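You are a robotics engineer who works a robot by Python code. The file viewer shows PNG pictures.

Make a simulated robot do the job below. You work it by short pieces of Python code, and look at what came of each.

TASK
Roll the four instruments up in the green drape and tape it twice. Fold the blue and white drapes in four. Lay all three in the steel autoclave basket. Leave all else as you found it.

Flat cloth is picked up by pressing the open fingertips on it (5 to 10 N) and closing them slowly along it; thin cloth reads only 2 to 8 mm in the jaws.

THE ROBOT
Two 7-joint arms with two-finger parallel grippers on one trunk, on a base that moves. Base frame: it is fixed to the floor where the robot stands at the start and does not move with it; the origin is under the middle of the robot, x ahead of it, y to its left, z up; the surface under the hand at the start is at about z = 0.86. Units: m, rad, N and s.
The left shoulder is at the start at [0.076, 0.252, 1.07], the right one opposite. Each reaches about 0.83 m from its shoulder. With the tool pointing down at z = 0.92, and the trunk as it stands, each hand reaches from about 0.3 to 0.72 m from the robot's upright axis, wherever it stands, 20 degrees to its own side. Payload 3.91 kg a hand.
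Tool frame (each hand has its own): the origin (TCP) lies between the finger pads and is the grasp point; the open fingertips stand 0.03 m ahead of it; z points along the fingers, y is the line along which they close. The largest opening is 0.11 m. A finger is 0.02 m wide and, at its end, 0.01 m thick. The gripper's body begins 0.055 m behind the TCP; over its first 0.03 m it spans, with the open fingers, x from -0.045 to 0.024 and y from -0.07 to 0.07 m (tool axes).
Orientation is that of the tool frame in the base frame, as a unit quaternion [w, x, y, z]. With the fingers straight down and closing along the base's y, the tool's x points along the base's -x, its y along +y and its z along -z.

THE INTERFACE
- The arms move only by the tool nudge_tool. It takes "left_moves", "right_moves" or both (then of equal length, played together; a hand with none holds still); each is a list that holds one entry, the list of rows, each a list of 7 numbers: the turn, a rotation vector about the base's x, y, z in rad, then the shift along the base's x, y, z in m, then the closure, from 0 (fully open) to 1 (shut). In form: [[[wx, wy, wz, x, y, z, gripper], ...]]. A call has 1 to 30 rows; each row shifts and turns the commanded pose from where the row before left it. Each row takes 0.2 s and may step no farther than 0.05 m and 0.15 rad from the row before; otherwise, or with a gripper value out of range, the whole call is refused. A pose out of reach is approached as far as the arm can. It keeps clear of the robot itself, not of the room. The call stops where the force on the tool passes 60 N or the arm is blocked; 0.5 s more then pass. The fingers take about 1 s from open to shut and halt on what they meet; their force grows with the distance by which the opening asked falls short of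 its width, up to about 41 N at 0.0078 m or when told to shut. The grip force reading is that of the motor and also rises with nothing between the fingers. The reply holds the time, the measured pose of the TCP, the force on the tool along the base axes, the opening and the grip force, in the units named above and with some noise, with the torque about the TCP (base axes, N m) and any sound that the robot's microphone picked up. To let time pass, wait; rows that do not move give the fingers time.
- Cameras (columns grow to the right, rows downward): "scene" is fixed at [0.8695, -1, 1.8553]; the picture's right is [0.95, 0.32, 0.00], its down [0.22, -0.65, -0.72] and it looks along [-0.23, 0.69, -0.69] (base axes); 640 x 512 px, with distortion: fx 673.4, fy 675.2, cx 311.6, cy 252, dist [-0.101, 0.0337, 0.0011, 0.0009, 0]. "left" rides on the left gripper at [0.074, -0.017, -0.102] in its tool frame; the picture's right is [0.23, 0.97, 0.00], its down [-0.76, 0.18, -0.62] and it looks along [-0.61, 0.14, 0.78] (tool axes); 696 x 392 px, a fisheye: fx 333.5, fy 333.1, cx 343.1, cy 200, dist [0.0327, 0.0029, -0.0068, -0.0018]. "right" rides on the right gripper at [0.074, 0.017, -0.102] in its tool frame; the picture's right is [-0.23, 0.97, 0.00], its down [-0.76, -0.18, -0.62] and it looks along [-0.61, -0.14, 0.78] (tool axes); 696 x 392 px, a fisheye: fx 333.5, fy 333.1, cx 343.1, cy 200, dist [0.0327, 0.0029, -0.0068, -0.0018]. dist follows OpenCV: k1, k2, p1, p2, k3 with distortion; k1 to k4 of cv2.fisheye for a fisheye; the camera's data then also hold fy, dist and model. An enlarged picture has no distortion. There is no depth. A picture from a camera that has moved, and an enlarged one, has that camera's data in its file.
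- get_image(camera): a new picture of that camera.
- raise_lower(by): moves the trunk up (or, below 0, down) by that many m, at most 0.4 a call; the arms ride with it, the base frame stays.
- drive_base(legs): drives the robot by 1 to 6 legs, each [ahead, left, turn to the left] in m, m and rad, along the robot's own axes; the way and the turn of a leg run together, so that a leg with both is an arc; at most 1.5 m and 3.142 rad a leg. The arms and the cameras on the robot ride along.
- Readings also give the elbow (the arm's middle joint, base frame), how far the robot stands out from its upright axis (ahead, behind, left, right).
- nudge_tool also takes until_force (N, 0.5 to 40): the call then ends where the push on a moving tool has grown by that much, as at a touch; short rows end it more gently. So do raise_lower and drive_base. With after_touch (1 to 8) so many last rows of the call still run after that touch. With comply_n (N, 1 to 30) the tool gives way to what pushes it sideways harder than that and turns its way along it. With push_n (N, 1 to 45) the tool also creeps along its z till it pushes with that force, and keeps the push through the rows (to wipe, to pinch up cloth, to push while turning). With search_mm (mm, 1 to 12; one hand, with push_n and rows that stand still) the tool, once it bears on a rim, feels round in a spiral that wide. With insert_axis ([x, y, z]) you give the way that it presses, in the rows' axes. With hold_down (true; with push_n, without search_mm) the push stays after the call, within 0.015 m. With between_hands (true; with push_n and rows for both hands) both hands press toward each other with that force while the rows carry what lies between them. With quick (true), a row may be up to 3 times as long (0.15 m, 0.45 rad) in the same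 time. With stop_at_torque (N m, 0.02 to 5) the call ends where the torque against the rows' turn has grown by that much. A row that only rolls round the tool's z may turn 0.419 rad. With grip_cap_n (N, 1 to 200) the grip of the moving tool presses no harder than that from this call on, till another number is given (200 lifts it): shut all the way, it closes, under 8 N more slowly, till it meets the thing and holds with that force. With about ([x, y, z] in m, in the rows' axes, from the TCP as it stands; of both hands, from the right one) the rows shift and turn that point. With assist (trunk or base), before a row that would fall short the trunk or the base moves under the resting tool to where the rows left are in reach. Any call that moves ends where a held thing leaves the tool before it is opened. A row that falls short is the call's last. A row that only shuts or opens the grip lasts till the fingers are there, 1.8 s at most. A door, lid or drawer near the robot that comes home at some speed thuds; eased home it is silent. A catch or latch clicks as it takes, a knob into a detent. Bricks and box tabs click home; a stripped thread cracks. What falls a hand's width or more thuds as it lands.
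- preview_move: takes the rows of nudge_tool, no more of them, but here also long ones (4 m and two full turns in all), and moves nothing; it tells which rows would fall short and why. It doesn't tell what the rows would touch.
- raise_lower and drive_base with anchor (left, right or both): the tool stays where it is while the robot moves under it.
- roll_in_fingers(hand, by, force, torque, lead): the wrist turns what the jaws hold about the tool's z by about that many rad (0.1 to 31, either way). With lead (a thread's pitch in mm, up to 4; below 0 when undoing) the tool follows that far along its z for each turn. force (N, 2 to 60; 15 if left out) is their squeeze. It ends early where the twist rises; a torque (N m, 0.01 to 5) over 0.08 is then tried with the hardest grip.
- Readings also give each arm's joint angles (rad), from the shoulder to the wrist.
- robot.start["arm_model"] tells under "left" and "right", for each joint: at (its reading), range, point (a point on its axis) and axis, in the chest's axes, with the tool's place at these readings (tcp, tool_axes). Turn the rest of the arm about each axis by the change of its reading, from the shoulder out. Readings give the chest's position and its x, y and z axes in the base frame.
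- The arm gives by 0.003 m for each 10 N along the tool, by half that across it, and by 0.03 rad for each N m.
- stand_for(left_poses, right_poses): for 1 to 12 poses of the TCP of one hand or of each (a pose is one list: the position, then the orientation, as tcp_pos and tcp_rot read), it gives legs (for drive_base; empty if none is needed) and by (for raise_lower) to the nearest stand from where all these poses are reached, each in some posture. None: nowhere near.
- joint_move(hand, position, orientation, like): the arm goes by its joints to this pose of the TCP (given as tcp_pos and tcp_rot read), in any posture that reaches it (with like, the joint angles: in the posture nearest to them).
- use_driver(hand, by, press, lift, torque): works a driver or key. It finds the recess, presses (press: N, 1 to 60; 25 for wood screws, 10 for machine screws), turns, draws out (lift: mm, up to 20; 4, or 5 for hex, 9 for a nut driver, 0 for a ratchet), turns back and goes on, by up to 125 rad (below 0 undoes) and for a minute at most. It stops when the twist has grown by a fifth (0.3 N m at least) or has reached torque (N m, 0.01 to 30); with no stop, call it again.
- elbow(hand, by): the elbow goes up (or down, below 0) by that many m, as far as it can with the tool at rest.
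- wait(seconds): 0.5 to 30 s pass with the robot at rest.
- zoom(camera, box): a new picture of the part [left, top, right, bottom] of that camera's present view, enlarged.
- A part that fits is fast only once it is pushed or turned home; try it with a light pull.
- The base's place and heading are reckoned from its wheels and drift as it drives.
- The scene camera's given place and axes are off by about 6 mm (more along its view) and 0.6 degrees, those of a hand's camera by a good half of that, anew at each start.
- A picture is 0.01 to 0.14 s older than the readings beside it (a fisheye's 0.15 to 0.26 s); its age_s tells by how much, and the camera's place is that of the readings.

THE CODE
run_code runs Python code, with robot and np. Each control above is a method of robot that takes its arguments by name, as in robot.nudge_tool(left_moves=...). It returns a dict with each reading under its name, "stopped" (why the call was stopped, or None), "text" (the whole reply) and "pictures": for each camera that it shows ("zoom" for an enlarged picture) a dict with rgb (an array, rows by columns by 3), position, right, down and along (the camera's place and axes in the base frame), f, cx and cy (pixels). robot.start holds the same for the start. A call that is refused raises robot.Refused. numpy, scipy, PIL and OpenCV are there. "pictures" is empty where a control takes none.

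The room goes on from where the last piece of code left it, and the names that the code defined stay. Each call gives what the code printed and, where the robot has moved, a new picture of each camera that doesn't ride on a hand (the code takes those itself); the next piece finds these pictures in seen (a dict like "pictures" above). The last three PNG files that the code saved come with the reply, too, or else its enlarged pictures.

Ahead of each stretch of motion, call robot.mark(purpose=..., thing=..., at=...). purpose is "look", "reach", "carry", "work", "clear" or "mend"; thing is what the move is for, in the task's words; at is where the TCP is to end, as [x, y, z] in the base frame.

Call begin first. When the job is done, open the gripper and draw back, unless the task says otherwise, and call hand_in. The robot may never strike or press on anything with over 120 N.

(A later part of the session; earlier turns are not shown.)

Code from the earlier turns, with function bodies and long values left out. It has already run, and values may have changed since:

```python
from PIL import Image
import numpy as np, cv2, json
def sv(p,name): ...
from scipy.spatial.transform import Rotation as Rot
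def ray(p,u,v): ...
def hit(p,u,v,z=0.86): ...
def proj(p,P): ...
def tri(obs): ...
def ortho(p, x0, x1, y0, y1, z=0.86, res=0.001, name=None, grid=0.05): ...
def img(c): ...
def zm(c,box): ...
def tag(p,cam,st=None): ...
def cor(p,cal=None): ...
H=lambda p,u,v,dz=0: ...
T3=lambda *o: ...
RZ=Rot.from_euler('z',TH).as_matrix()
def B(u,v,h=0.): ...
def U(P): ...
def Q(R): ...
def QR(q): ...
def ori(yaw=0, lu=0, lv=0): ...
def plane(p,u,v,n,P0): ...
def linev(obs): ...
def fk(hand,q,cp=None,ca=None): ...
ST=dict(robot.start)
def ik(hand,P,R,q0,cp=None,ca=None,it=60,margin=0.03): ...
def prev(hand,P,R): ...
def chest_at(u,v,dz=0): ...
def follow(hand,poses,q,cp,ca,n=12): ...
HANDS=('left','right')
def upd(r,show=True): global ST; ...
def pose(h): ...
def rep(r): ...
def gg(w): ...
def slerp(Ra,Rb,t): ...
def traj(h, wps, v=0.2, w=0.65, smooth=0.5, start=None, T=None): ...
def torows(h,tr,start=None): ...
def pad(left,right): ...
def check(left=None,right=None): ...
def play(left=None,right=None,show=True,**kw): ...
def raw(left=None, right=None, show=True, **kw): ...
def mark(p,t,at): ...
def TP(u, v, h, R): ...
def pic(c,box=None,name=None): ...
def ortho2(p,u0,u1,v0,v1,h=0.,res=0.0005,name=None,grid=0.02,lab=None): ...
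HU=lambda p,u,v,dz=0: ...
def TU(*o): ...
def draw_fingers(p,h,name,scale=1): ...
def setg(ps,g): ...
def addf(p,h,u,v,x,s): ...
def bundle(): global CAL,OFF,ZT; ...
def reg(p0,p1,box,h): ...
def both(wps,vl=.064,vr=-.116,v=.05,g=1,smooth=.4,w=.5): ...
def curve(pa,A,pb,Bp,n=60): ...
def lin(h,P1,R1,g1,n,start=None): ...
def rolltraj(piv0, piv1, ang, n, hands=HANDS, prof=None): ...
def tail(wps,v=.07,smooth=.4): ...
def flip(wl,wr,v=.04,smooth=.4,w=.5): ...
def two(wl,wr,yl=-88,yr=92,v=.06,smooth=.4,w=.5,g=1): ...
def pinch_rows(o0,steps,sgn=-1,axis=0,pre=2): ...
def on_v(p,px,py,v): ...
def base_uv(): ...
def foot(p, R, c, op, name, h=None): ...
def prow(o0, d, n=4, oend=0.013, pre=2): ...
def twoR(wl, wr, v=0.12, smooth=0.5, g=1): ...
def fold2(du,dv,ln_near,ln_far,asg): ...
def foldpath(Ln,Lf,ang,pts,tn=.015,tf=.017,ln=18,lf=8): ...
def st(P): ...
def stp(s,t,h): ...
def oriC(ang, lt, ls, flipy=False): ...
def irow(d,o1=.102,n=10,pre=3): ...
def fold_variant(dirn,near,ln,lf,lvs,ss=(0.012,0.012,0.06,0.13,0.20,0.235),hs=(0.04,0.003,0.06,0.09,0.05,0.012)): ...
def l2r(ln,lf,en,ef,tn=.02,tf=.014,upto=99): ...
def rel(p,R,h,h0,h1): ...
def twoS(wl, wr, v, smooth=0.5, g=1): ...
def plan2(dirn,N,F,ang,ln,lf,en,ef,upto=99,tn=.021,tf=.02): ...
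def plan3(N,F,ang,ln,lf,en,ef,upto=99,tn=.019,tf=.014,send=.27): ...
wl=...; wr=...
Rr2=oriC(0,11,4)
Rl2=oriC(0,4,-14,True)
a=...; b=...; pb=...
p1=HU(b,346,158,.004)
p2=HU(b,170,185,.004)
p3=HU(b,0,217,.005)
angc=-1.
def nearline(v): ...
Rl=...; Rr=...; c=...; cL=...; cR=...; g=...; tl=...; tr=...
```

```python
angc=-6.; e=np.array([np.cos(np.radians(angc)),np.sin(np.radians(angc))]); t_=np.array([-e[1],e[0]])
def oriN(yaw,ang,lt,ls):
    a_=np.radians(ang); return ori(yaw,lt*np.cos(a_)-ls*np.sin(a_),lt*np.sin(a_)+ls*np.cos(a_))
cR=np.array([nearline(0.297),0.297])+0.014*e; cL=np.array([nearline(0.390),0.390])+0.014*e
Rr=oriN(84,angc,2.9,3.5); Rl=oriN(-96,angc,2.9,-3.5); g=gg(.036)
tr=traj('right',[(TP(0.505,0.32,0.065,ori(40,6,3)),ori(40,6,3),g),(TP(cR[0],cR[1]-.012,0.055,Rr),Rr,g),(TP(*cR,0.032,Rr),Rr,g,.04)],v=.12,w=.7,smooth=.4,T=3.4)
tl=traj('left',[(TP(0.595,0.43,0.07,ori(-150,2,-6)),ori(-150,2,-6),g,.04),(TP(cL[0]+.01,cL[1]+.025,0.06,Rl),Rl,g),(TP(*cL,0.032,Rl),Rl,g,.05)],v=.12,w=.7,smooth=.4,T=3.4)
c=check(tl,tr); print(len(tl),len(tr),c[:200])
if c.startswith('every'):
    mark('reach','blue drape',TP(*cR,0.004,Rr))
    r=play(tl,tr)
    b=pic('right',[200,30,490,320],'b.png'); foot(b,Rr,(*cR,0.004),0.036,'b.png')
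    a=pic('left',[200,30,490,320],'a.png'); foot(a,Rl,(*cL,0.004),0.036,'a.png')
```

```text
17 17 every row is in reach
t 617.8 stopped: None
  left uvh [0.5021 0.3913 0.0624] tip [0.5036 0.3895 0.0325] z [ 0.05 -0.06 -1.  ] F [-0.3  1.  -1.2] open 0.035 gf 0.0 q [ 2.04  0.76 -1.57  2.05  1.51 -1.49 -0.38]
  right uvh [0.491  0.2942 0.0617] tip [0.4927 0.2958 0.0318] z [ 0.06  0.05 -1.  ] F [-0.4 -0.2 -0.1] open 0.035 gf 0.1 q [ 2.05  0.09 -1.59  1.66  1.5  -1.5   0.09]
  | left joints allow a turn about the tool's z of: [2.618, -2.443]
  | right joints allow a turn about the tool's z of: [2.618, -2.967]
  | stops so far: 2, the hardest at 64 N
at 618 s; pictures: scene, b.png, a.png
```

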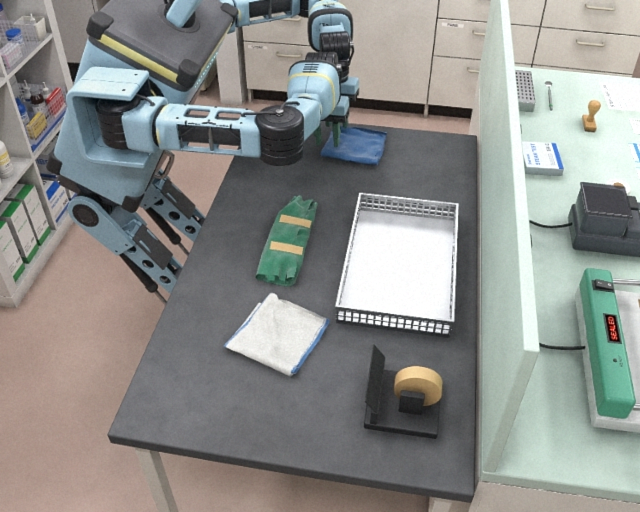

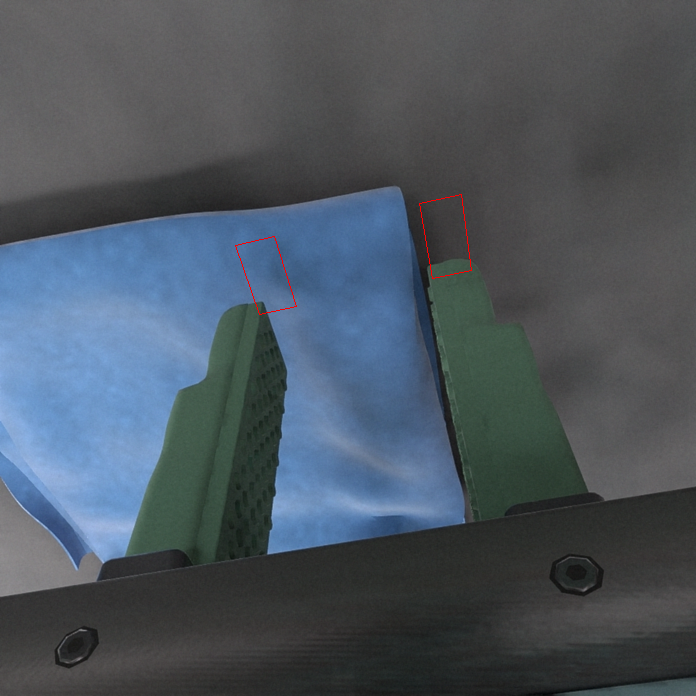

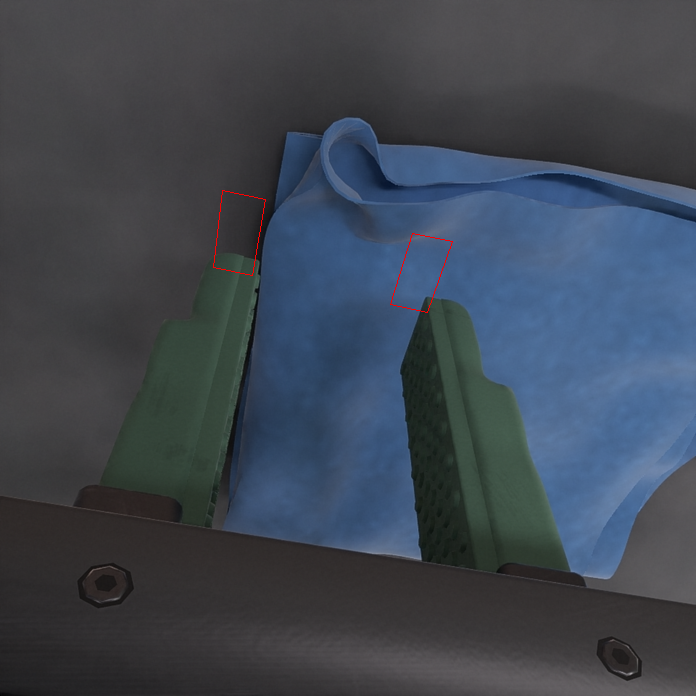

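```python
cR2=cR-0.0015*e; cL2=cL-0.0025*e
tl=traj('left',[(TP(*cL2,0.022,Rl),Rl,g),(TP(*cL2,0.0055,Rl),Rl,g)],v=.04,smooth=.3,T=1.2)
tr=traj('right',[(TP(*cR2,0.022,Rr),Rr,g),(TP(*cR2,0.005,Rr),Rr,g)],v=.04,smooth=.3,T=1.2)
T0={h:RZ.T@np.array(ST[h+'_ft_torque']) for h in HANDS}; F0={h:RZ.T@np.array(ST[h+'_ft_force']) for h in HANDS}
r=play(tl,tr)
rows=[[0,0,0,0,0,0,g]]*4
r=raw(rows,rows,push_n=7)
def loadat(h):
    dF=RZ.T@np.array(ST[h+'_ft_force'])-F0[h]; dT=RZ.T@np.array(ST[h+'_ft_torque'])-T0[h]
    return dF.round(1),dT.round(3),'load at u',round((-dT[1]-0.03*dF[0])/dF[2],4),'v',round((dT[0]-0.03*dF[1])/dF[2],4)
for h in HANDS: print(h,loadat(h))
b=pic('right',[200,30,490,320],'b.png'); a=pic('left',[200,30,490,320],'a.png')
```

```text
t 619.5 stopped: None
  left uvh [0.4997 0.3902 0.0353] tip [0.5009 0.3881 0.0054] z [ 0.04 -0.07 -1.  ] F [-0.3  0.5 -1. ] open 0.035 gf 0.1 q [ 2.    0.76 -1.61  2.05  1.47 -1.44 -0.38]
  right uvh [0.4911 0.2937 0.0347] tip [0.4929 0.2954 0.0048] z [ 0.06  0.06 -1.  ] F [-0.4 -0.5  0.1] open 0.035 gf 0.0 q [ 2.    0.1  -1.62  1.66  1.45 -1.46  0.1 ]
  | left joints allow a turn about the tool's z of: [2.618, -2.443]
  | right joints allow a turn about the tool's z of: [2.443, -2.967]
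  | stops so far: 2, the hardest at 64 N
t 620.6 stopped: None
  left uvh [0.4997 0.3903 0.0339] tip [0.5009 0.3883 0.004 ] z [ 0.04 -0.07 -1.  ] F [-0.5  1.6  8.5] open 0.0348 gf 0.1 q [ 1.99  0.76 -1.61  2.04  1.46 -1.44 -0.38]
  right uvh [0.491  0.2937 0.0324] tip [0.4927 0.2954 0.0025] z [ 0.06  0.06 -1.  ] F [ 1.3 -0.7  6.3] open 0.0348 gf 0.1 q [ 2.    0.1  -1.62  1.66  1.45 -1.46  0.09]
  | left joints allow a turn about the tool's z of: [2.618, -2.443]
  | right joints allow a turn about the tool's z of: [2.443, -2.967]
  | stops so far: 2, the hardest at 64 N
left (array([-0.2,  0.5,  9.7]), array([0.165, 0.158, 0.01 ]), 'load at u', np.float64(-0.0156), 'v', np.float64(0.0153))
right (array([ 1.8, -0.5,  6.4]), array([-0.055,  0.038,  0.03 ]), 'load at u', np.float64(-0.0142), 'v', np.float64(-0.0065))
at 621 s; pictures: scene, b.png, a.png
```

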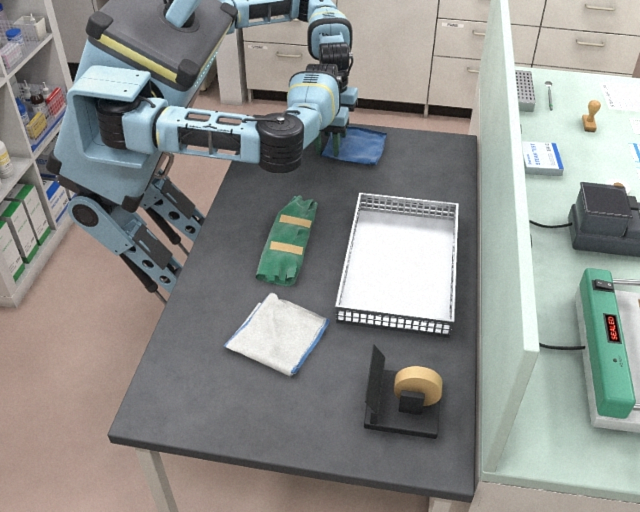

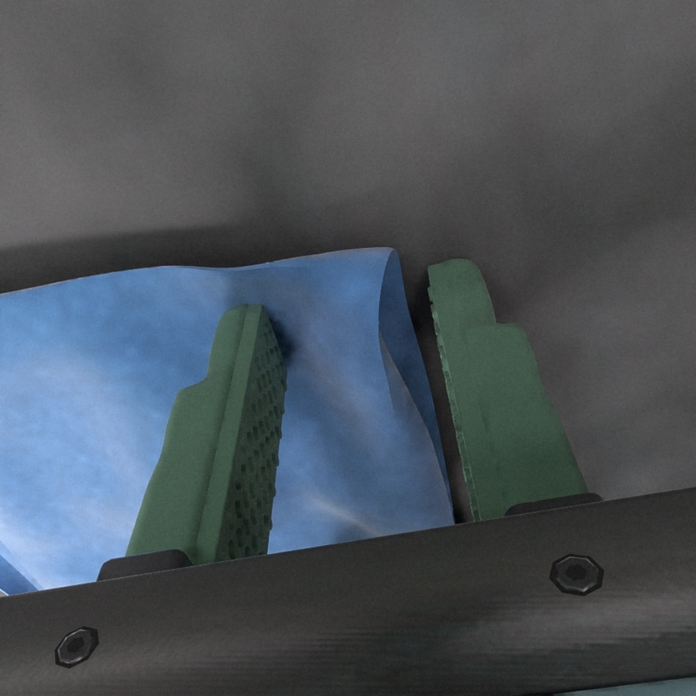

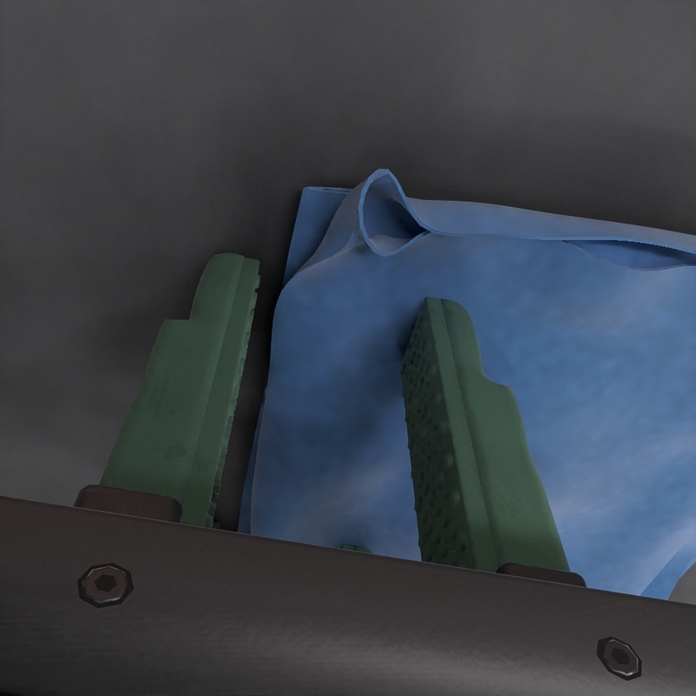

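```python
rows=prow(.035,np.r_[e,0],n=5,pre=3)
rows[0][1]=np.radians(1.0)
for i in range(4,8): rows[i][1]=-np.radians(.45)
mark('reach','blue drape',TP(*(cR2+e*.016),0.003,Rr))
r=raw([list(q) for q in rows],[list(q) for q in rows],push_n=8,grip_cap_n=200)
for h in HANDS: print(h,loadat(h))
b=pic('right',[200,30,490,320],'b.png'); a=pic('left',[200,30,490,320],'a.png')
pb=pic('scene',[305,105,405,185],'pb.png')
```

```text
t 623.1 stopped: None
  left uvh [0.5153 0.387  0.0345] tip [0.517  0.3849 0.0047] z [ 0.06 -0.07 -1.  ] F [-2.5 -0.3  8.4] open 0.007 gf 16.5 q [ 1.99  0.74 -1.61  1.99  1.45 -1.43 -0.41]
  right uvh [0.5061 0.2941 0.0325] tip [0.5084 0.2957 0.0027] z [ 0.08  0.06 -1.  ] F [-0.5  0.6  7.9] open 0.0033 gf 41.2 q [ 2.    0.09 -1.62  1.61  1.43 -1.46  0.05]
  | left joints allow a turn about the tool's z of: [2.618, -2.443]
  | right joints allow a turn about the tool's z of: [2.443, -2.967]
  | stops so far: 2, the hardest at 64 N
left (array([-2.2, -1.4,  9.6]), array([ 0.025, -0.034,  0.   ]), 'load at u', np.float64(0.0105), 'v', np.float64(0.007))
right (array([-0.1,  0.8,  8. ]), array([-0.009, -0.059,  0.01 ]), 'load at u', np.float64(0.0077), 'v', np.float64(-0.0042))
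at 623 s; pictures: scene, b.png, a.png, pb.png
```

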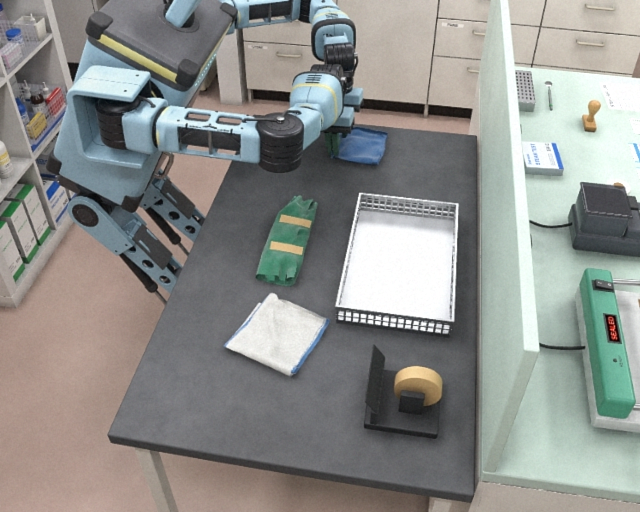

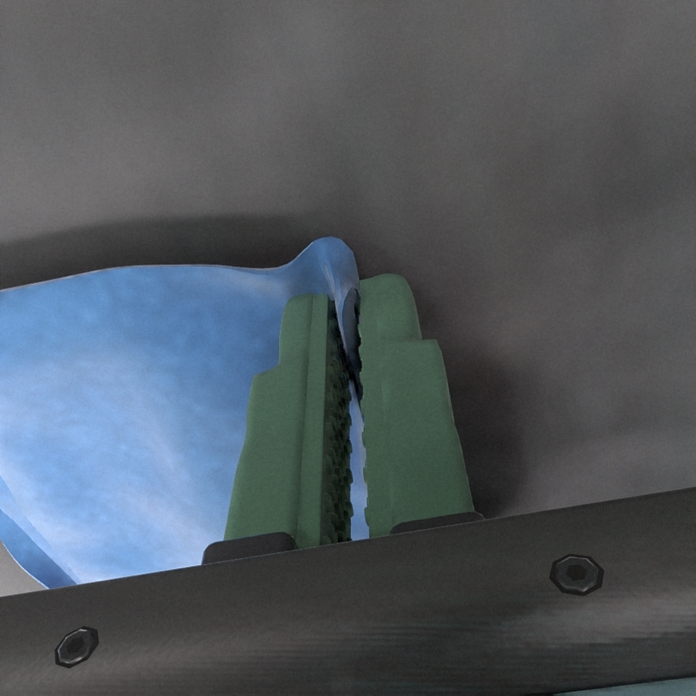

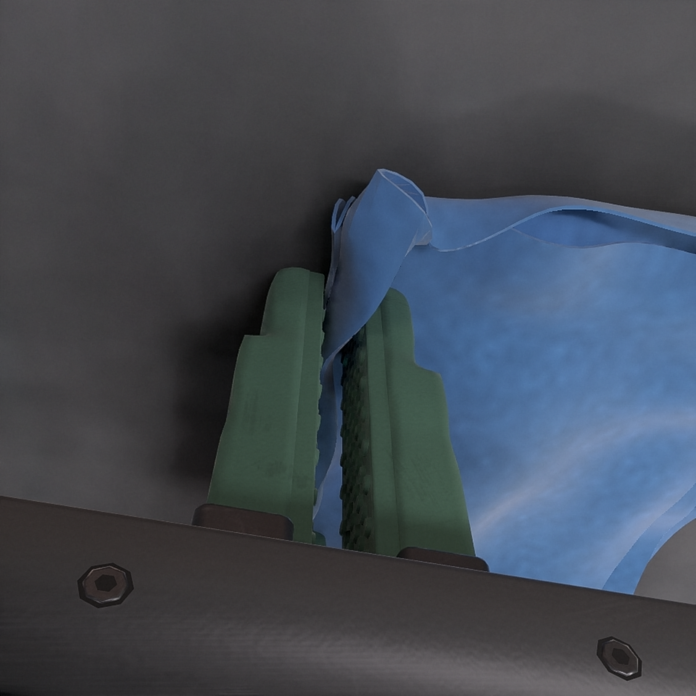

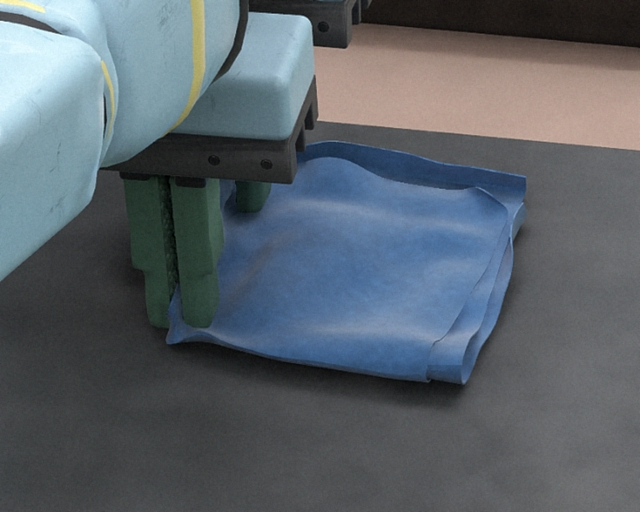

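```python
tR=np.array([0.5084,0.2957]); tL=np.array([0.517,0.3849])
Rr=oriN(84,angc,4,3.5); Rl=oriN(-96,angc,4,-3.5)
r=raw([[0,0,0,0,0,0,1.0]]*2,None,grip_cap_n=38)
tl,tr=twoS([(*(tL+e*.012),0.058,Rl)],[(*(tR+e*.012),0.056,Rr)],.05,smooth=.4)
c=check(tl,tr); print(len(tl),c)
if c.startswith('every'):
    mark('carry','blue drape',TP(*(tR+e*.012),0.056,Rr))
    r=play(tl,tr)
    b=pic('right',[200,30,490,320],'b.png'); a=pic('left',[200,30,490,320],'a.png')
    pb=pic('scene',[305,100,405,180],'pb.png')
```

```text
t 623.5 stopped: None
  left uvh [0.5153 0.387  0.0345] tip [0.517  0.3849 0.0047] z [ 0.06 -0.07 -1.  ] F [-2.5 -0.1  8.2] open 0.007 gf 17.6 q [ 1.99  0.74 -1.61  1.99  1.45 -1.43 -0.41]
  right uvh [0.5062 0.2939 0.0325] tip [0.5085 0.2956 0.0027] z [ 0.08  0.06 -1.  ] F [-0.9  0.9  8. ] open 0.0033 gf 40.6 q [ 2.    0.09 -1.62  1.61  1.43 -1.46  0.05]
  | left joints allow a turn about the tool's z of: [2.618, -2.443]
  | stops so far: 2, the hardest at 64 N
8 every row is in reach
t 625.6 stopped: None
  left uvh [0.5273 0.3868 0.0842] tip [0.5289 0.3846 0.0544] z [ 0.05 -0.07 -1.  ] F [-0.7 -2.3 -1.1] open 0.0024 gf 41.3 q [ 2.06  0.72 -1.54  1.96  1.55 -1.51 -0.44]
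  right uvh [0.519  0.292  0.0822] tip [0.5211 0.2937 0.0524] z [ 0.07  0.06 -1.  ] F [-0.2  2.9 -0.6] open 0.0024 gf 40.7 q [ 2.06  0.09 -1.55  1.58  1.5  -1.53  0.01]
  | left joints allow a turn about the tool's z of: [2.443, -2.443]
  | right joints allow a turn about the tool's z of: [2.443, -2.967]
  | stops so far: 2, the hardest at 64 N
at 626 s; pictures: scene, b.png, a.png, pb.png
```

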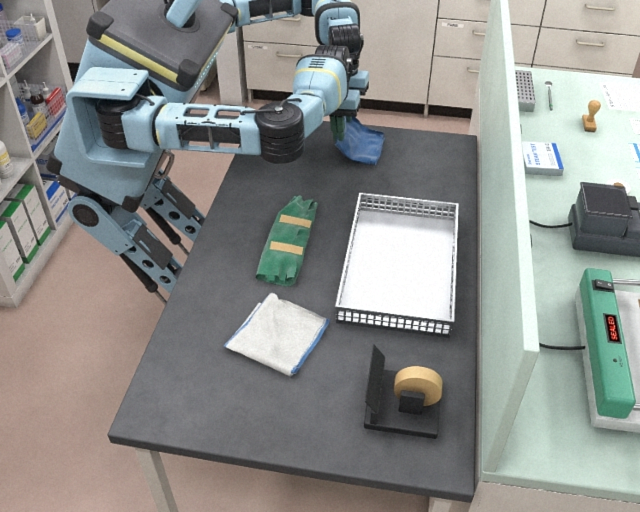

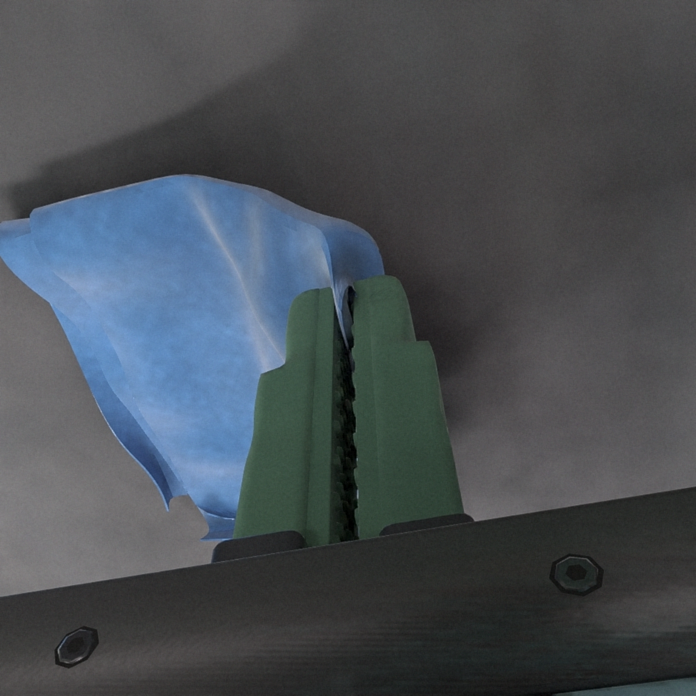

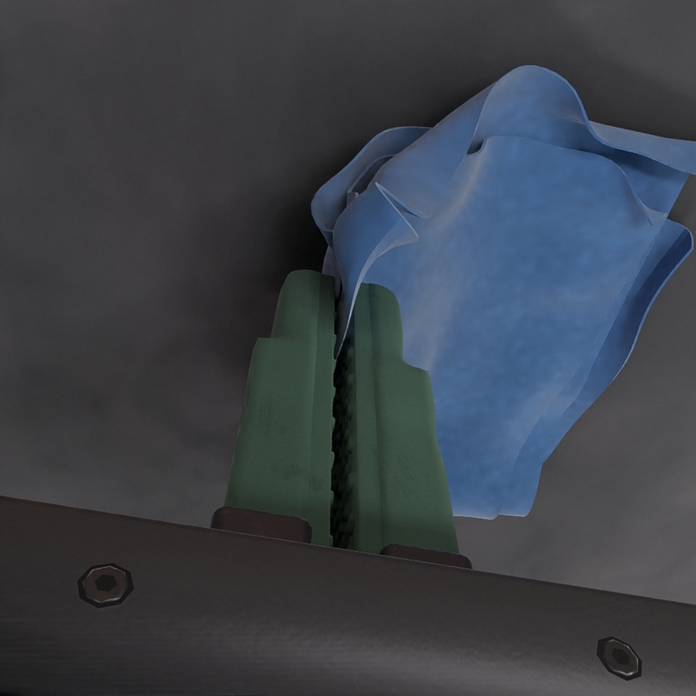

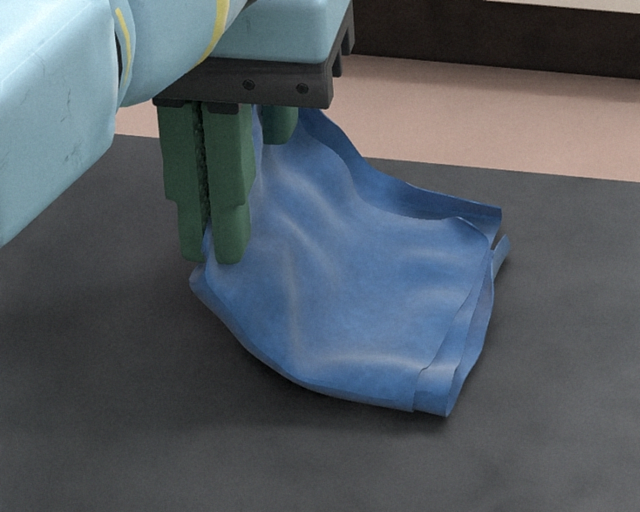

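```python
P,R=pose('left'); tL=U(P+R[:,2]*.03); P,R=pose('right'); tR=U(P+R[:,2]*.03)
Rl1=oriN(-96,angc,12,-2); Rl2=oriN(-96,angc,52,0); g=gg(.03); g2=gg(.055)
Rr1=oriN(84,angc,0,10)
tl=traj('left',[(TP(tL[0],tL[1]-.002,0.042,Rl),Rl,1,.04),(TP(tL[0]-.010,tL[1]-.002,0.042,Rl),Rl,g,.02),(TP(tL[0]-.02,tL[1]+.003,0.085,Rl1),Rl1,g,.08),(TP(0.465,0.385,0.075,Rl2),Rl2,g2)],v=.1,w=.6,smooth=.3)
tr=traj('right',[(TP(tR[0],tR[1],tR[2],Rr),Rr,1),(TP(tR[0],tR[1]+.001,tR[2]+.004,Rr),Rr,1,.003),(TP(tR[0]+.018,tR[1]+.012,0.088,Rr1),Rr1,1,.035)],smooth=.3,T=len(tl)*.2)
c=check(tl,tr); print(len(tl),len(tr),c)
if c.startswith('every'):
    mark('mend','blue drape',TP(0.465,0.385,0.075,Rl2))
    r=play(tl,tr)
    b=pic('right',[200,30,490,320],'b.png'); a=pic('left',[170,30,520,380],'a.png')
    pb=pic('scene',[305,95,405,175],'pb.png')
```

```text
15 15 left hand would fall short: row 12, 13, 14, 15 (row 12: joint 4 at its end (1 is at the shoulder); short by 0.005 m and 0.052 rad; the last pose is in reach with the trunk moved by 0.1 m; with assist the robot looks for a place from which the rows are in reach)
at 626 s; pictures: scene
```

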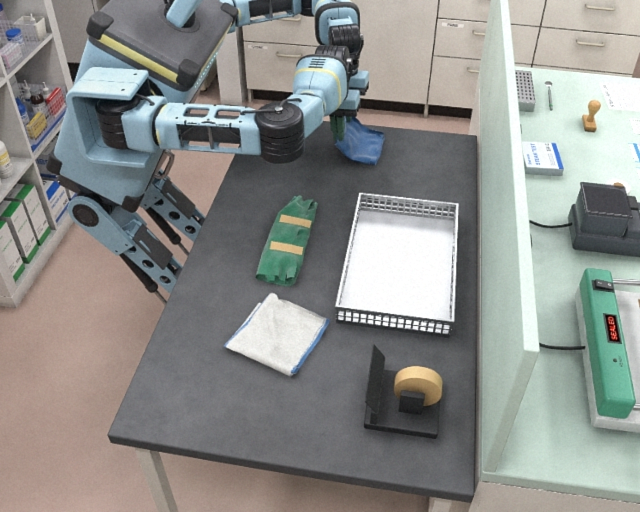

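```python
Rl2=oriN(-96,angc,47,0)
tl=traj('left',[(TP(tL[0],tL[1]-.002,0.042,Rl),Rl,1,.04),(TP(tL[0]-.010,tL[1]-.002,0.042,Rl),Rl,g,.02),(TP(tL[0]-.02,tL[1]+.003,0.085,Rl1),Rl1,g,.08),(TP(0.492,0.385,0.08,Rl2),Rl2,g2)],v=.1,w=.6,smooth=.3)
tr=traj('right',[(TP(tR[0],tR[1],tR[2],Rr),Rr,1),(TP(tR[0],tR[1]+.001,tR[2]+.004,Rr),Rr,1,.003),(TP(tR[0]+.018,tR[1]+.012,0.088,Rr1),Rr1,1,.035)],smooth=.3,T=len(tl)*.2)
c=check(tl,tr); print(len(tl),len(tr),c)
if c.startswith('every'):
    mark('mend','blue drape',TP(0.492,0.385,0.08,Rl2))
    r=play(tl,tr)
    b=pic('right',[200,30,490,320],'b.png'); a=pic('left',[170,30,520,380],'a.png')
    pb=pic('scene',[305,95,405,175],'pb.png')
```

```text
14 14 left hand would fall short: row 13 (row 13: joint 4 at its end (1 is at the shoulder); short by 0.007 m and 0.105 rad; the last pose is in reach with the trunk moved by 0.05 m; with assist the robot looks for a place from which the rows are in reach)
at 626 s; pictures: scene
```

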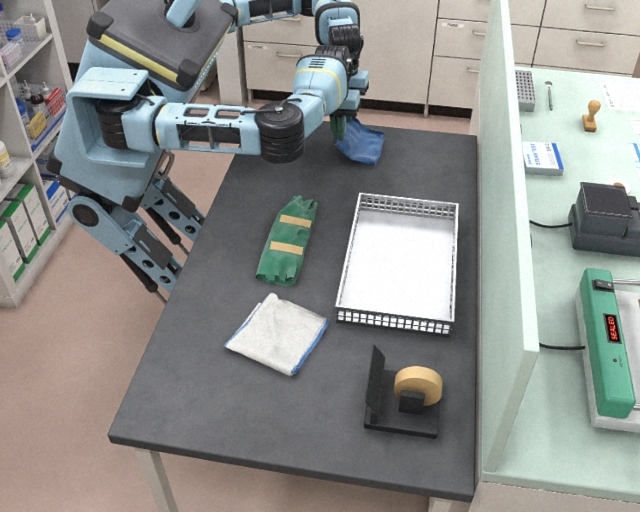

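```python
Rl2=oriN(-96,angc,28,0)
tl=traj('left',[(TP(tL[0],tL[1]-.002,0.042,Rl),Rl,1,.04),(TP(tL[0]-.010,tL[1]-.002,0.042,Rl),Rl,g,.02),(TP(tL[0]-.016,tL[1]+.003,0.085,Rl1),Rl1,g,.08),(TP(0.51,0.388,0.095,Rl2),Rl2,g2)],v=.1,w=.6,smooth=.3)
tr=traj('right',[(TP(tR[0],tR[1]+.001,tR[2]+.004,Rr),Rr,1,.004),(TP(tR[0]+.018,tR[1]+.012,0.088,Rr1),Rr1,1,.04)],smooth=.3,T=len(tl)*.2)
c=check(tl,tr); print(len(tl),len(tr),c)
if c.startswith('every'):
    mark('mend','blue drape',TP(0.45,0.388,0.095,Rl2))
    r=play(tl,tr)
    r=upd(robot.drive_base(legs=[[-0.06,0,0]],anchor='right')); print(base_uv())
    b=pic('right',[200,30,490,320],'b.png'); a=pic('left',[170,30,520,380],'a.png')
    pb=pic('scene',[305,95,405,175],'pb.png')
```

```text
11 12 every row is in reach
t 628.3 stopped: None
  left uvh [0.4963 0.3894 0.1211] tip [0.5105 0.388  0.0947] z [ 0.47 -0.05 -0.88] F [-1.   1.  -0.4] open 0.055 gf 0.0 q [ 2.14  0.81 -1.56  2.35  1.16 -1.52 -0.13]
  right uvh [0.5384 0.3001 0.1176] tip [0.539  0.3051 0.0881] z [ 0.02  0.17 -0.99] F [-0.3 -0.6 -0.4] open 0.0024 gf 40.8 q [ 2.06  0.1  -1.45  1.5   1.58 -1.52 -0.08]
  | left joints allow a turn about the tool's z of: [2.967, -3.316]
  | right joints allow a turn about the tool's z of: [3.142, -2.793]
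  | stops so far: 2, the hardest at 64 N
t 630.2 stopped: None
  left uvh [0.4346 0.3901 0.1217] tip [0.4487 0.3887 0.0953] z [ 0.47 -0.05 -0.88] F [-0.8  1.1 -0.7] open 0.055 gf 0.0 q [ 2.14  0.81 -1.56  2.35  1.17 -1.52 -0.13]
  right uvh [0.5373 0.2999 0.1187] tip [0.5379 0.305  0.0892] z [ 0.02  0.17 -0.99] F [-0.7 -0.4 -0.3] open 0.0024 gf 41.7 q [ 2.08  0.03 -1.45  1.21  1.59 -1.52 -0.3 ]
  | stops so far: 2, the hardest at 64 N
(np.float64(-0.01239566464253187), np.float64(0.2358061939825339), np.float64(-0.39318242719463914))
at 631 s; pictures: scene, b.png, a.png, pb.png
```

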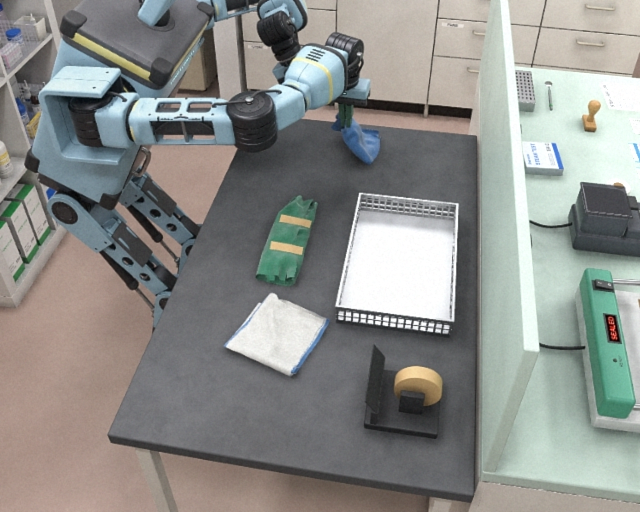

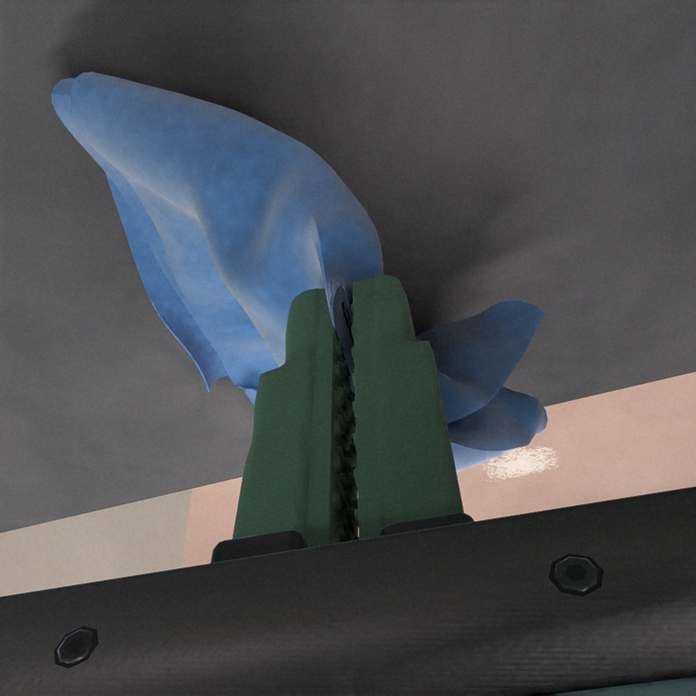

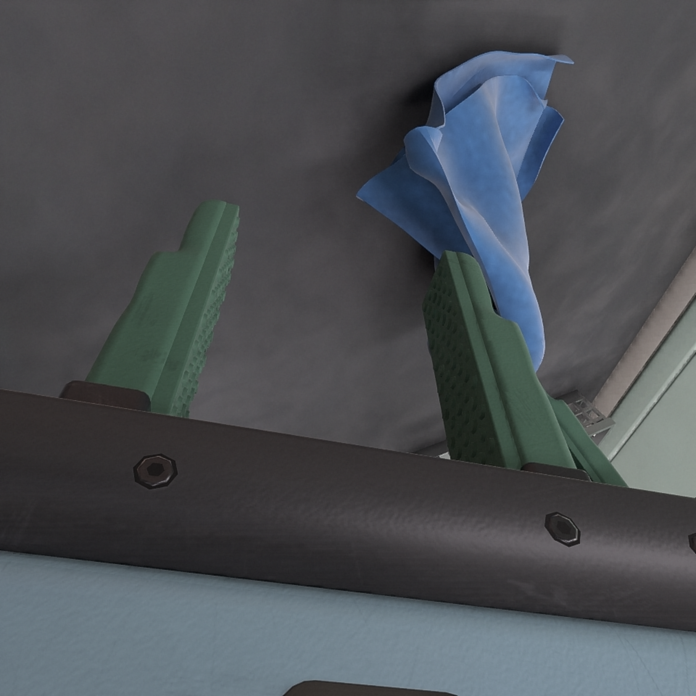

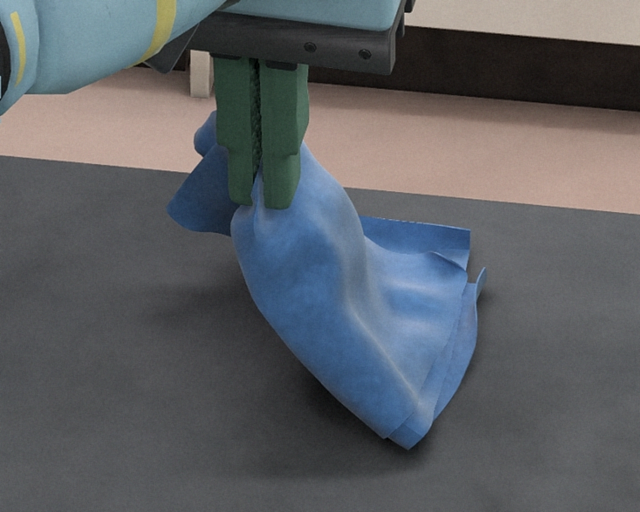

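```python
print('lower end',TU((a,357,195),(pb,168,211)),TU((a,357,195),(b,543,305)),TU((b,543,305),(pb,168,211)))
print('upper end',TU((a,407,138),(pb,197,135)),TU((a,407,138),(b,546,415)))
print('far-left top corner',TU((a,573,62),(pb,470,230)))
print('crease2 far end',TU((b,53,95),(pb,410,449)))
a2=pic('left',[300,60,480,280],'a2.png')
b2=pic('right',[330,110,470,250],'b2.png')
pb2=pic('scene',[322,103,372,143],'pb2.png')
```

```text
lower end (array([0.492 , 0.3714, 0.0343]), array([0.0003, 0.0003])) (array([0.4936, 0.3688, 0.0303]), array([0.0005, 0.0005])) (array([0.4949, 0.3546, 0.0454]), array([0.0001, 0.0001]))
upper end (array([0.4984, 0.4015, 0.052 ]), array([0.0014, 0.0014])) (array([0.4999, 0.4001, 0.0491]), array([0.0008, 0.0008]))
far-left top corner (array([0.6136, 0.4124, 0.011 ]), array([0.0005, 0.0005]))
crease2 far end (array([0.6081, 0.2623, 0.0071]), array([0.0023, 0.0023]))
at 631 s; pictures: a2.png, b2.png, pb2.png
```

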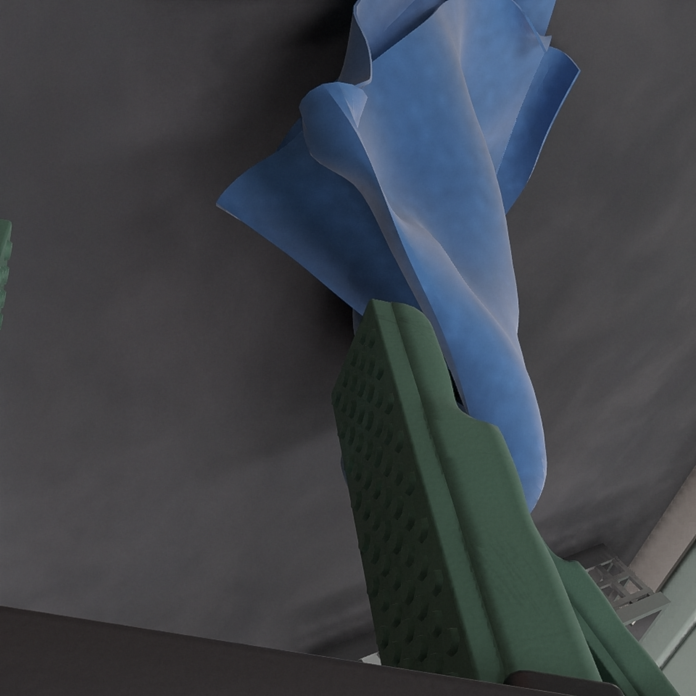

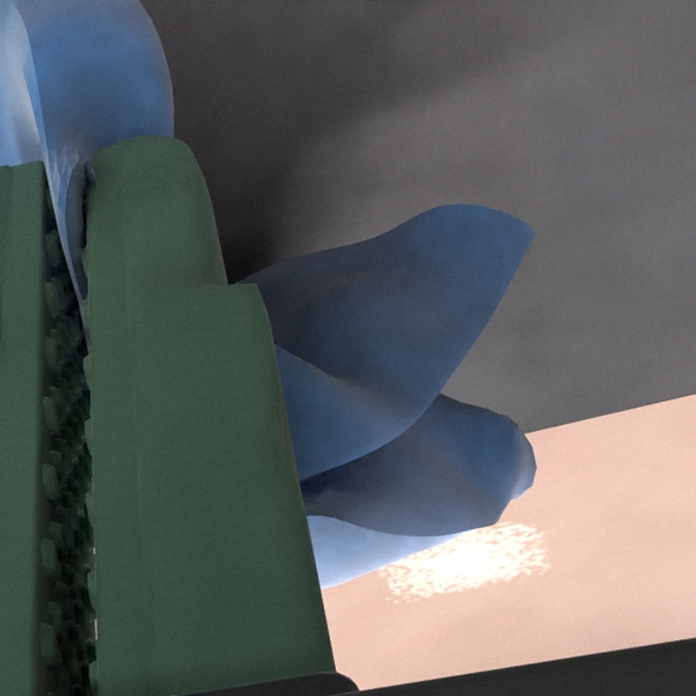

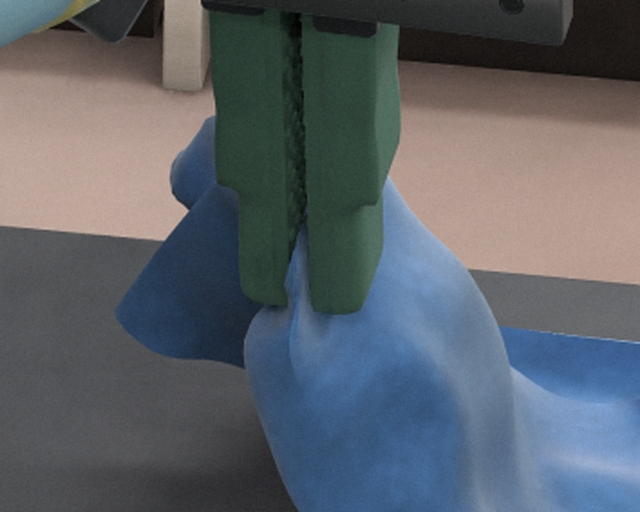

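```python
def match(p,pt,q,poly):
    poly=np.array(poly,float); S=np.concatenate([np.linspace(poly[i],poly[i+1],25) for i in range(len(poly)-1)])
    best=min((( TU((p,*pt),(q,*s))),s) for s in [S[int(np.argmin([TU((p,*pt),(q,*s))[1][0] for s in S]))]])
    return best[0][0],best[0][1][0],best[1].round()
low_b=[(533,232),(490,315),(440,395),(390,440),(340,465),(300,480)]
low_pb=[(117,316),(150,270),(190,212),(215,185)]
for pt in((255,233),(295,263),(330,290),(362,315)):
    print('lower',pt,match(a2,pt,b2,low_b),match(a2,pt,pb2,low_pb))
up_b=[(536,460),(500,522),(440,545),(380,568),(322,588)]
for pt in((340,175),(365,175),(395,235),(425,305),(450,365),(465,405)):
    print('upper',pt,match(a2,pt,b2,up_b))
print('lower side edge',match(a2,(260,165),b2,[(533,232),(470,204),(420,212),(380,240),(300,262),(230,285)]),match(a2,(298,128),b2,[(533,232),(470,204),(420,212),(380,240),(300,262),(230,285)]))
print('lower side edge pb',match(a2,(260,165),pb2,[(117,316),(140,345),(170,358),(215,360),(245,367)]),match(a2,(298,128),pb2,[(117,316),(140,345),(170,358),(215,360),(245,367)]))
```

```text
lower (255, 233) (array([0.496 , 0.3686, 0.0445]), np.float64(0.0001), array([512., 274.])) (array([0.4965, 0.3683, 0.044 ]), np.float64(0.0), array([138., 287.]))
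lower (295, 263) (array([0.5011, 0.3659, 0.0543]), np.float64(0.0001), array([488., 318.])) (array([0.5015, 0.3656, 0.0538]), np.float64(0.0001), array([160., 256.]))
lower (330, 290) (array([0.5058, 0.3633, 0.0626]), np.float64(0.0001), array([463., 358.])) (array([0.5059, 0.3632, 0.0625]), np.float64(0.0), array([180., 226.]))
lower (362, 315) (array([0.5099, 0.3608, 0.0701]), np.float64(0.0001), array([440., 395.])) (array([0.51  , 0.3607, 0.07  ]), np.float64(0.0001), array([198., 203.]))
upper (340, 175) (array([0.5009, 0.3908, 0.0627]), np.float64(0.0), array([526., 478.]))
upper (365, 175) (array([0.5042, 0.3921, 0.066 ]), np.float64(0.0), array([509., 506.]))
upper (395, 235) (array([0.5077, 0.3834, 0.0751]), np.float64(0.0001), array([490., 526.]))
upper (425, 305) (array([0.5123, 0.372 , 0.0843]), np.float64(0.0001), array([458., 538.]))
upper (450, 365) (array([0.5163, 0.3618, 0.0924]), np.float64(0.0), array([425., 551.]))
upper (465, 405) (array([0.5186, 0.355 , 0.0979]), np.float64(0.0), array([405., 558.]))
lower side edge (array([0.5088, 0.3735, 0.0234]), np.float64(0.0), array([398., 227.])) (array([0.5212, 0.3795, 0.0185]), np.float64(0.0001), array([323., 256.]))
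lower side edge pb (array([0.5081, 0.374 , 0.0243]), np.float64(0.0), array([196., 359.])) (array([0.5186, 0.3801, 0.0202]), np.float64(0.0013), array([245., 367.]))
at 631 s; pictures: none, as the robot has not moved
```

```python
Rl3=ori(-90,50,-5); f=RZ.T@Rl3[:,2]; g3=gg(.06)
A=np.array([0.521,0.347,0.088]); pre=A-0.03*f; fin=A+0.033*f; print(pre,fin)
tl=traj('left',[(TP(pre[0]-.01,pre[1]+.012,pre[2]+.004,Rl3),Rl3,g3),(TP(*pre,Rl3),Rl3,g3,.05)],v=.08,w=.5,smooth=.4)
print(check(tl,None))
print(check(traj('left',[(TP(*pre,Rl3),Rl3,g3),(TP(*fin,Rl3),Rl3,g3,.05)],v=.08,w=.5,smooth=.4),None))
```

```text
[0.4981 0.3496 0.1072] [0.5462 0.3441 0.0669]
every row is in reach
every row is in reach
at 631 s; pictures: scene
```

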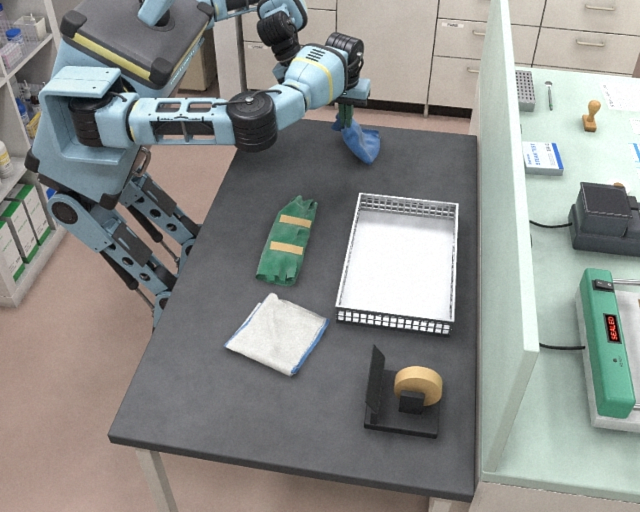

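```python
mark('mend','blue drape',TP(*fin,Rl3))
r=play(tl,None)
a=pic('left',[190,30,500,340],'a.png'); foot(a,Rl3,tuple(fin),0.06,'a.png')
b=pic('right',[290,90,510,310],'b.png')
pb=pic('scene',[312,95,392,159],'pb.png')
```

```text
t 632.7 stopped: None
  left uvh [0.4761 0.3519 0.1261] tip [0.4989 0.3494 0.1068] z [ 0.76 -0.08 -0.64] F [-1.2  2.5  0.1] open 0.0581 gf 0.1 q [ 2.06  0.7  -1.62  2.37  0.66 -1.55  0.09]
  right uvh [0.5382 0.3001 0.1179] tip [0.5388 0.3052 0.0884] z [ 0.02  0.17 -0.99] F [-0.3 -0.5 -0.4] open 0.0024 gf 41.4 q [ 2.08  0.03 -1.45  1.21  1.59 -1.52 -0.3 ]
  | left joints allow a turn about the tool's z of: [3.84, -4.363]
  | stops so far: 2, the hardest at 64 N
at 633 s; pictures: scene, a.png, b.png, pb.png
```

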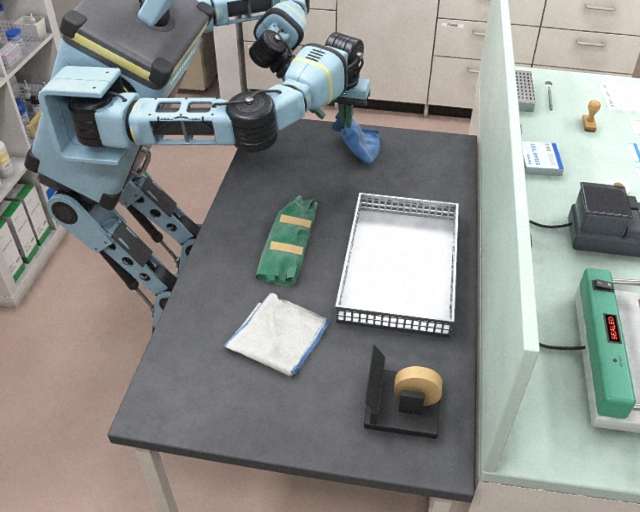

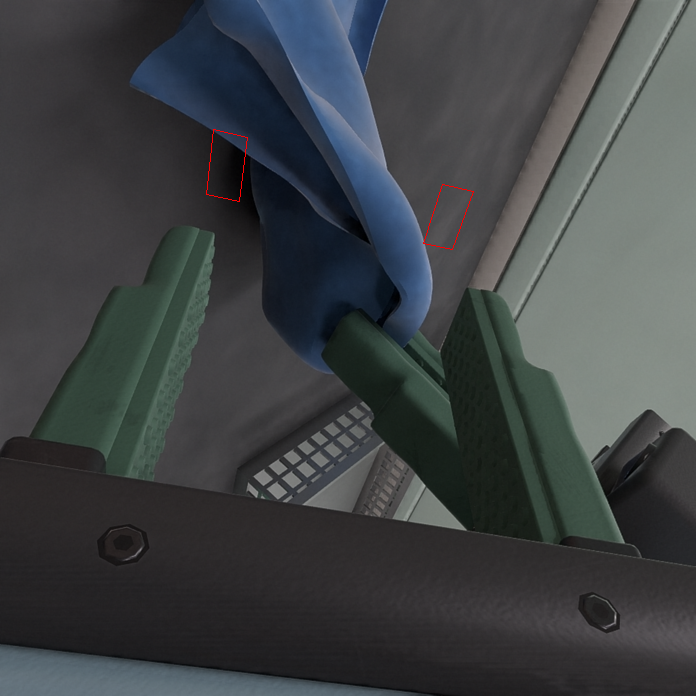

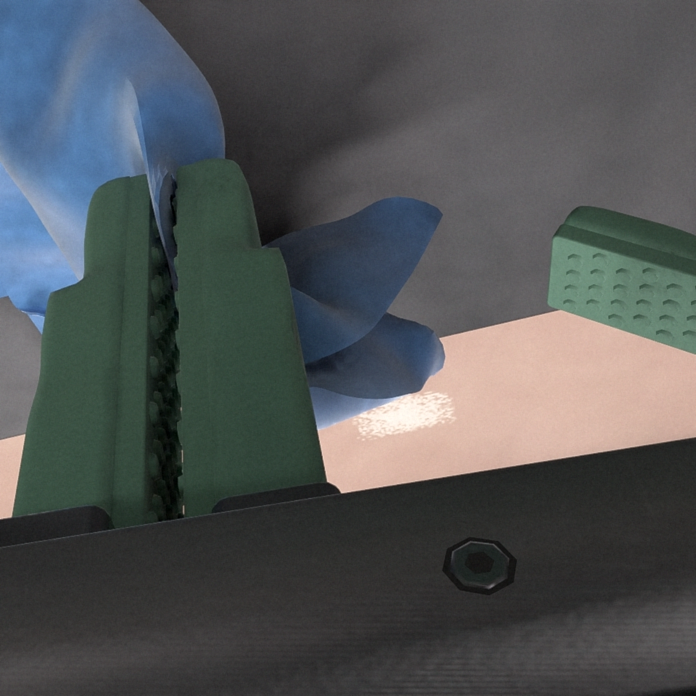

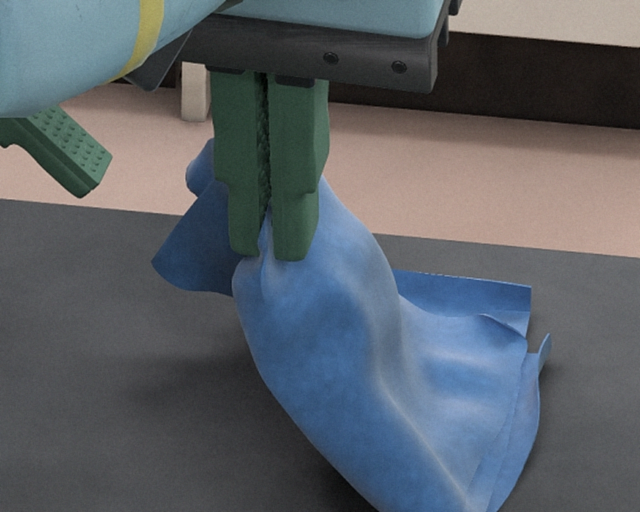

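```python
low_b=[(441,212),(415,265),(385,315),(345,350),(303,365),(250,385),(200,395)]
up_b=[(445,360),(420,392),(370,408),(318,430),(260,450),(200,460)]
Rt=RZ.T@Rl3
def tl_(X): return (Rt.T@(X-fin)).round(4)
print('tool axes',Rt.round(2))
for pt in((130,82),(215,130),(262,163),(310,205),(340,228),(368,242)):
    X,e_,s_=match(a,pt,b,low_b); print('lower',pt,X,e_,s_,tl_(X))
for pt in((305,95),(335,150),(360,210),(380,255),(400,292)):
    X,e_,s_=match(a,pt,b,up_b); print('upper',pt,X,e_,s_,tl_(X))
```

```text
tool axes [[ 0.07  0.64  0.76]
 [ 1.    0.   -0.09]
 [-0.06  0.77 -0.64]]
lower (130, 82) [0.4931 0.3701 0.0357] 0.0 [438. 219.] [ 0.0241 -0.058  -0.0228]
lower (215, 130) [0.5036 0.3654 0.0558] 0.0 [409. 275.] [ 0.019  -0.0359 -0.0272]
lower (262, 163) [0.5095 0.3611 0.0674] 0.0001 [390. 307.] [ 0.0144 -0.0231 -0.0298]
lower (310, 205) [0.5168 0.354  0.0797] 0.0 [360. 337.] [ 0.0071 -0.0091 -0.0315]
lower (340, 228) [0.5228 0.3492 0.0865] 0.0001 [331. 355.] [ 0.0024  0.     -0.0308]
lower (368, 242) [0.5311 0.3451 0.0911] 0.0001 [288. 371.] [-0.0014  0.0089 -0.0272]
upper (305, 95) [0.511  0.3816 0.0761] 0.0001 [405. 397.] [ 0.0345 -0.0155 -0.036 ]
upper (335, 150) [0.516  0.3713 0.0842] 0.0 [382. 404.] [ 0.0241 -0.0061 -0.0365]
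upper (360, 210) [0.5192 0.3594 0.0935] 0.0001 [366. 410.] [ 0.0119  0.0031 -0.039 ]
upper (380, 255) [0.5221 0.3498 0.1013] 0.0 [348. 417.] [ 0.0021  0.0109 -0.0409]
upper (400, 292) [0.5259 0.3412 0.1085] 0.0 [324. 427.] [-0.0066  0.0189 -0.0419]
at 633 s; pictures: none, as the robot has not moved
```

```python
Rl4=Rl3@Rot.from_euler('z',-42,degrees=True).as_matrix()
fin2=fin+Rt@np.array([0.013,-0.005,0.0]); pre2=fin2-0.05*f; g4=gg(.052); print(pre2,fin2)
tl=traj('left',[(TP(*pre2,Rl4),Rl4,g4),(TP(*fin2,Rl4),Rl4,g4,.04)],v=.05,w=.55,smooth=.3)
print(len(tl),check(tl,None))
im=np.ascontiguousarray(np.asarray(a['rgb']).astype(np.uint8)).copy(); Image.fromarray(im).save('a.png')
a_=dict(a); 
for k,c_ in enumerate((fin2,fin2-0.03*f)):
    foot(a_,Rl4,tuple(c_),0.052,'a.png'); a_['rgb']=np.array(Image.open('a.png'))
b_=dict(b)
for k,c_ in enumerate((fin2,fin2-0.03*f)):
    foot(b_,Rl4,tuple(c_),0.052,'b.png'); b_['rgb']=np.array(Image.open('b.png'))
p_=dict(pb)
for k,c_ in enumerate((fin2,fin2-0.03*f)):
    foot(p_,Rl4,tuple(c_),0.052,'pb.png'); p_['rgb']=np.array(Image.open('pb.png'))
```

```text
[0.5057 0.3614 0.0943] [0.5438 0.3571 0.0623]
15 every row is in reach
at 633 s; pictures: scene, a.png, b.png, pb.png
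```

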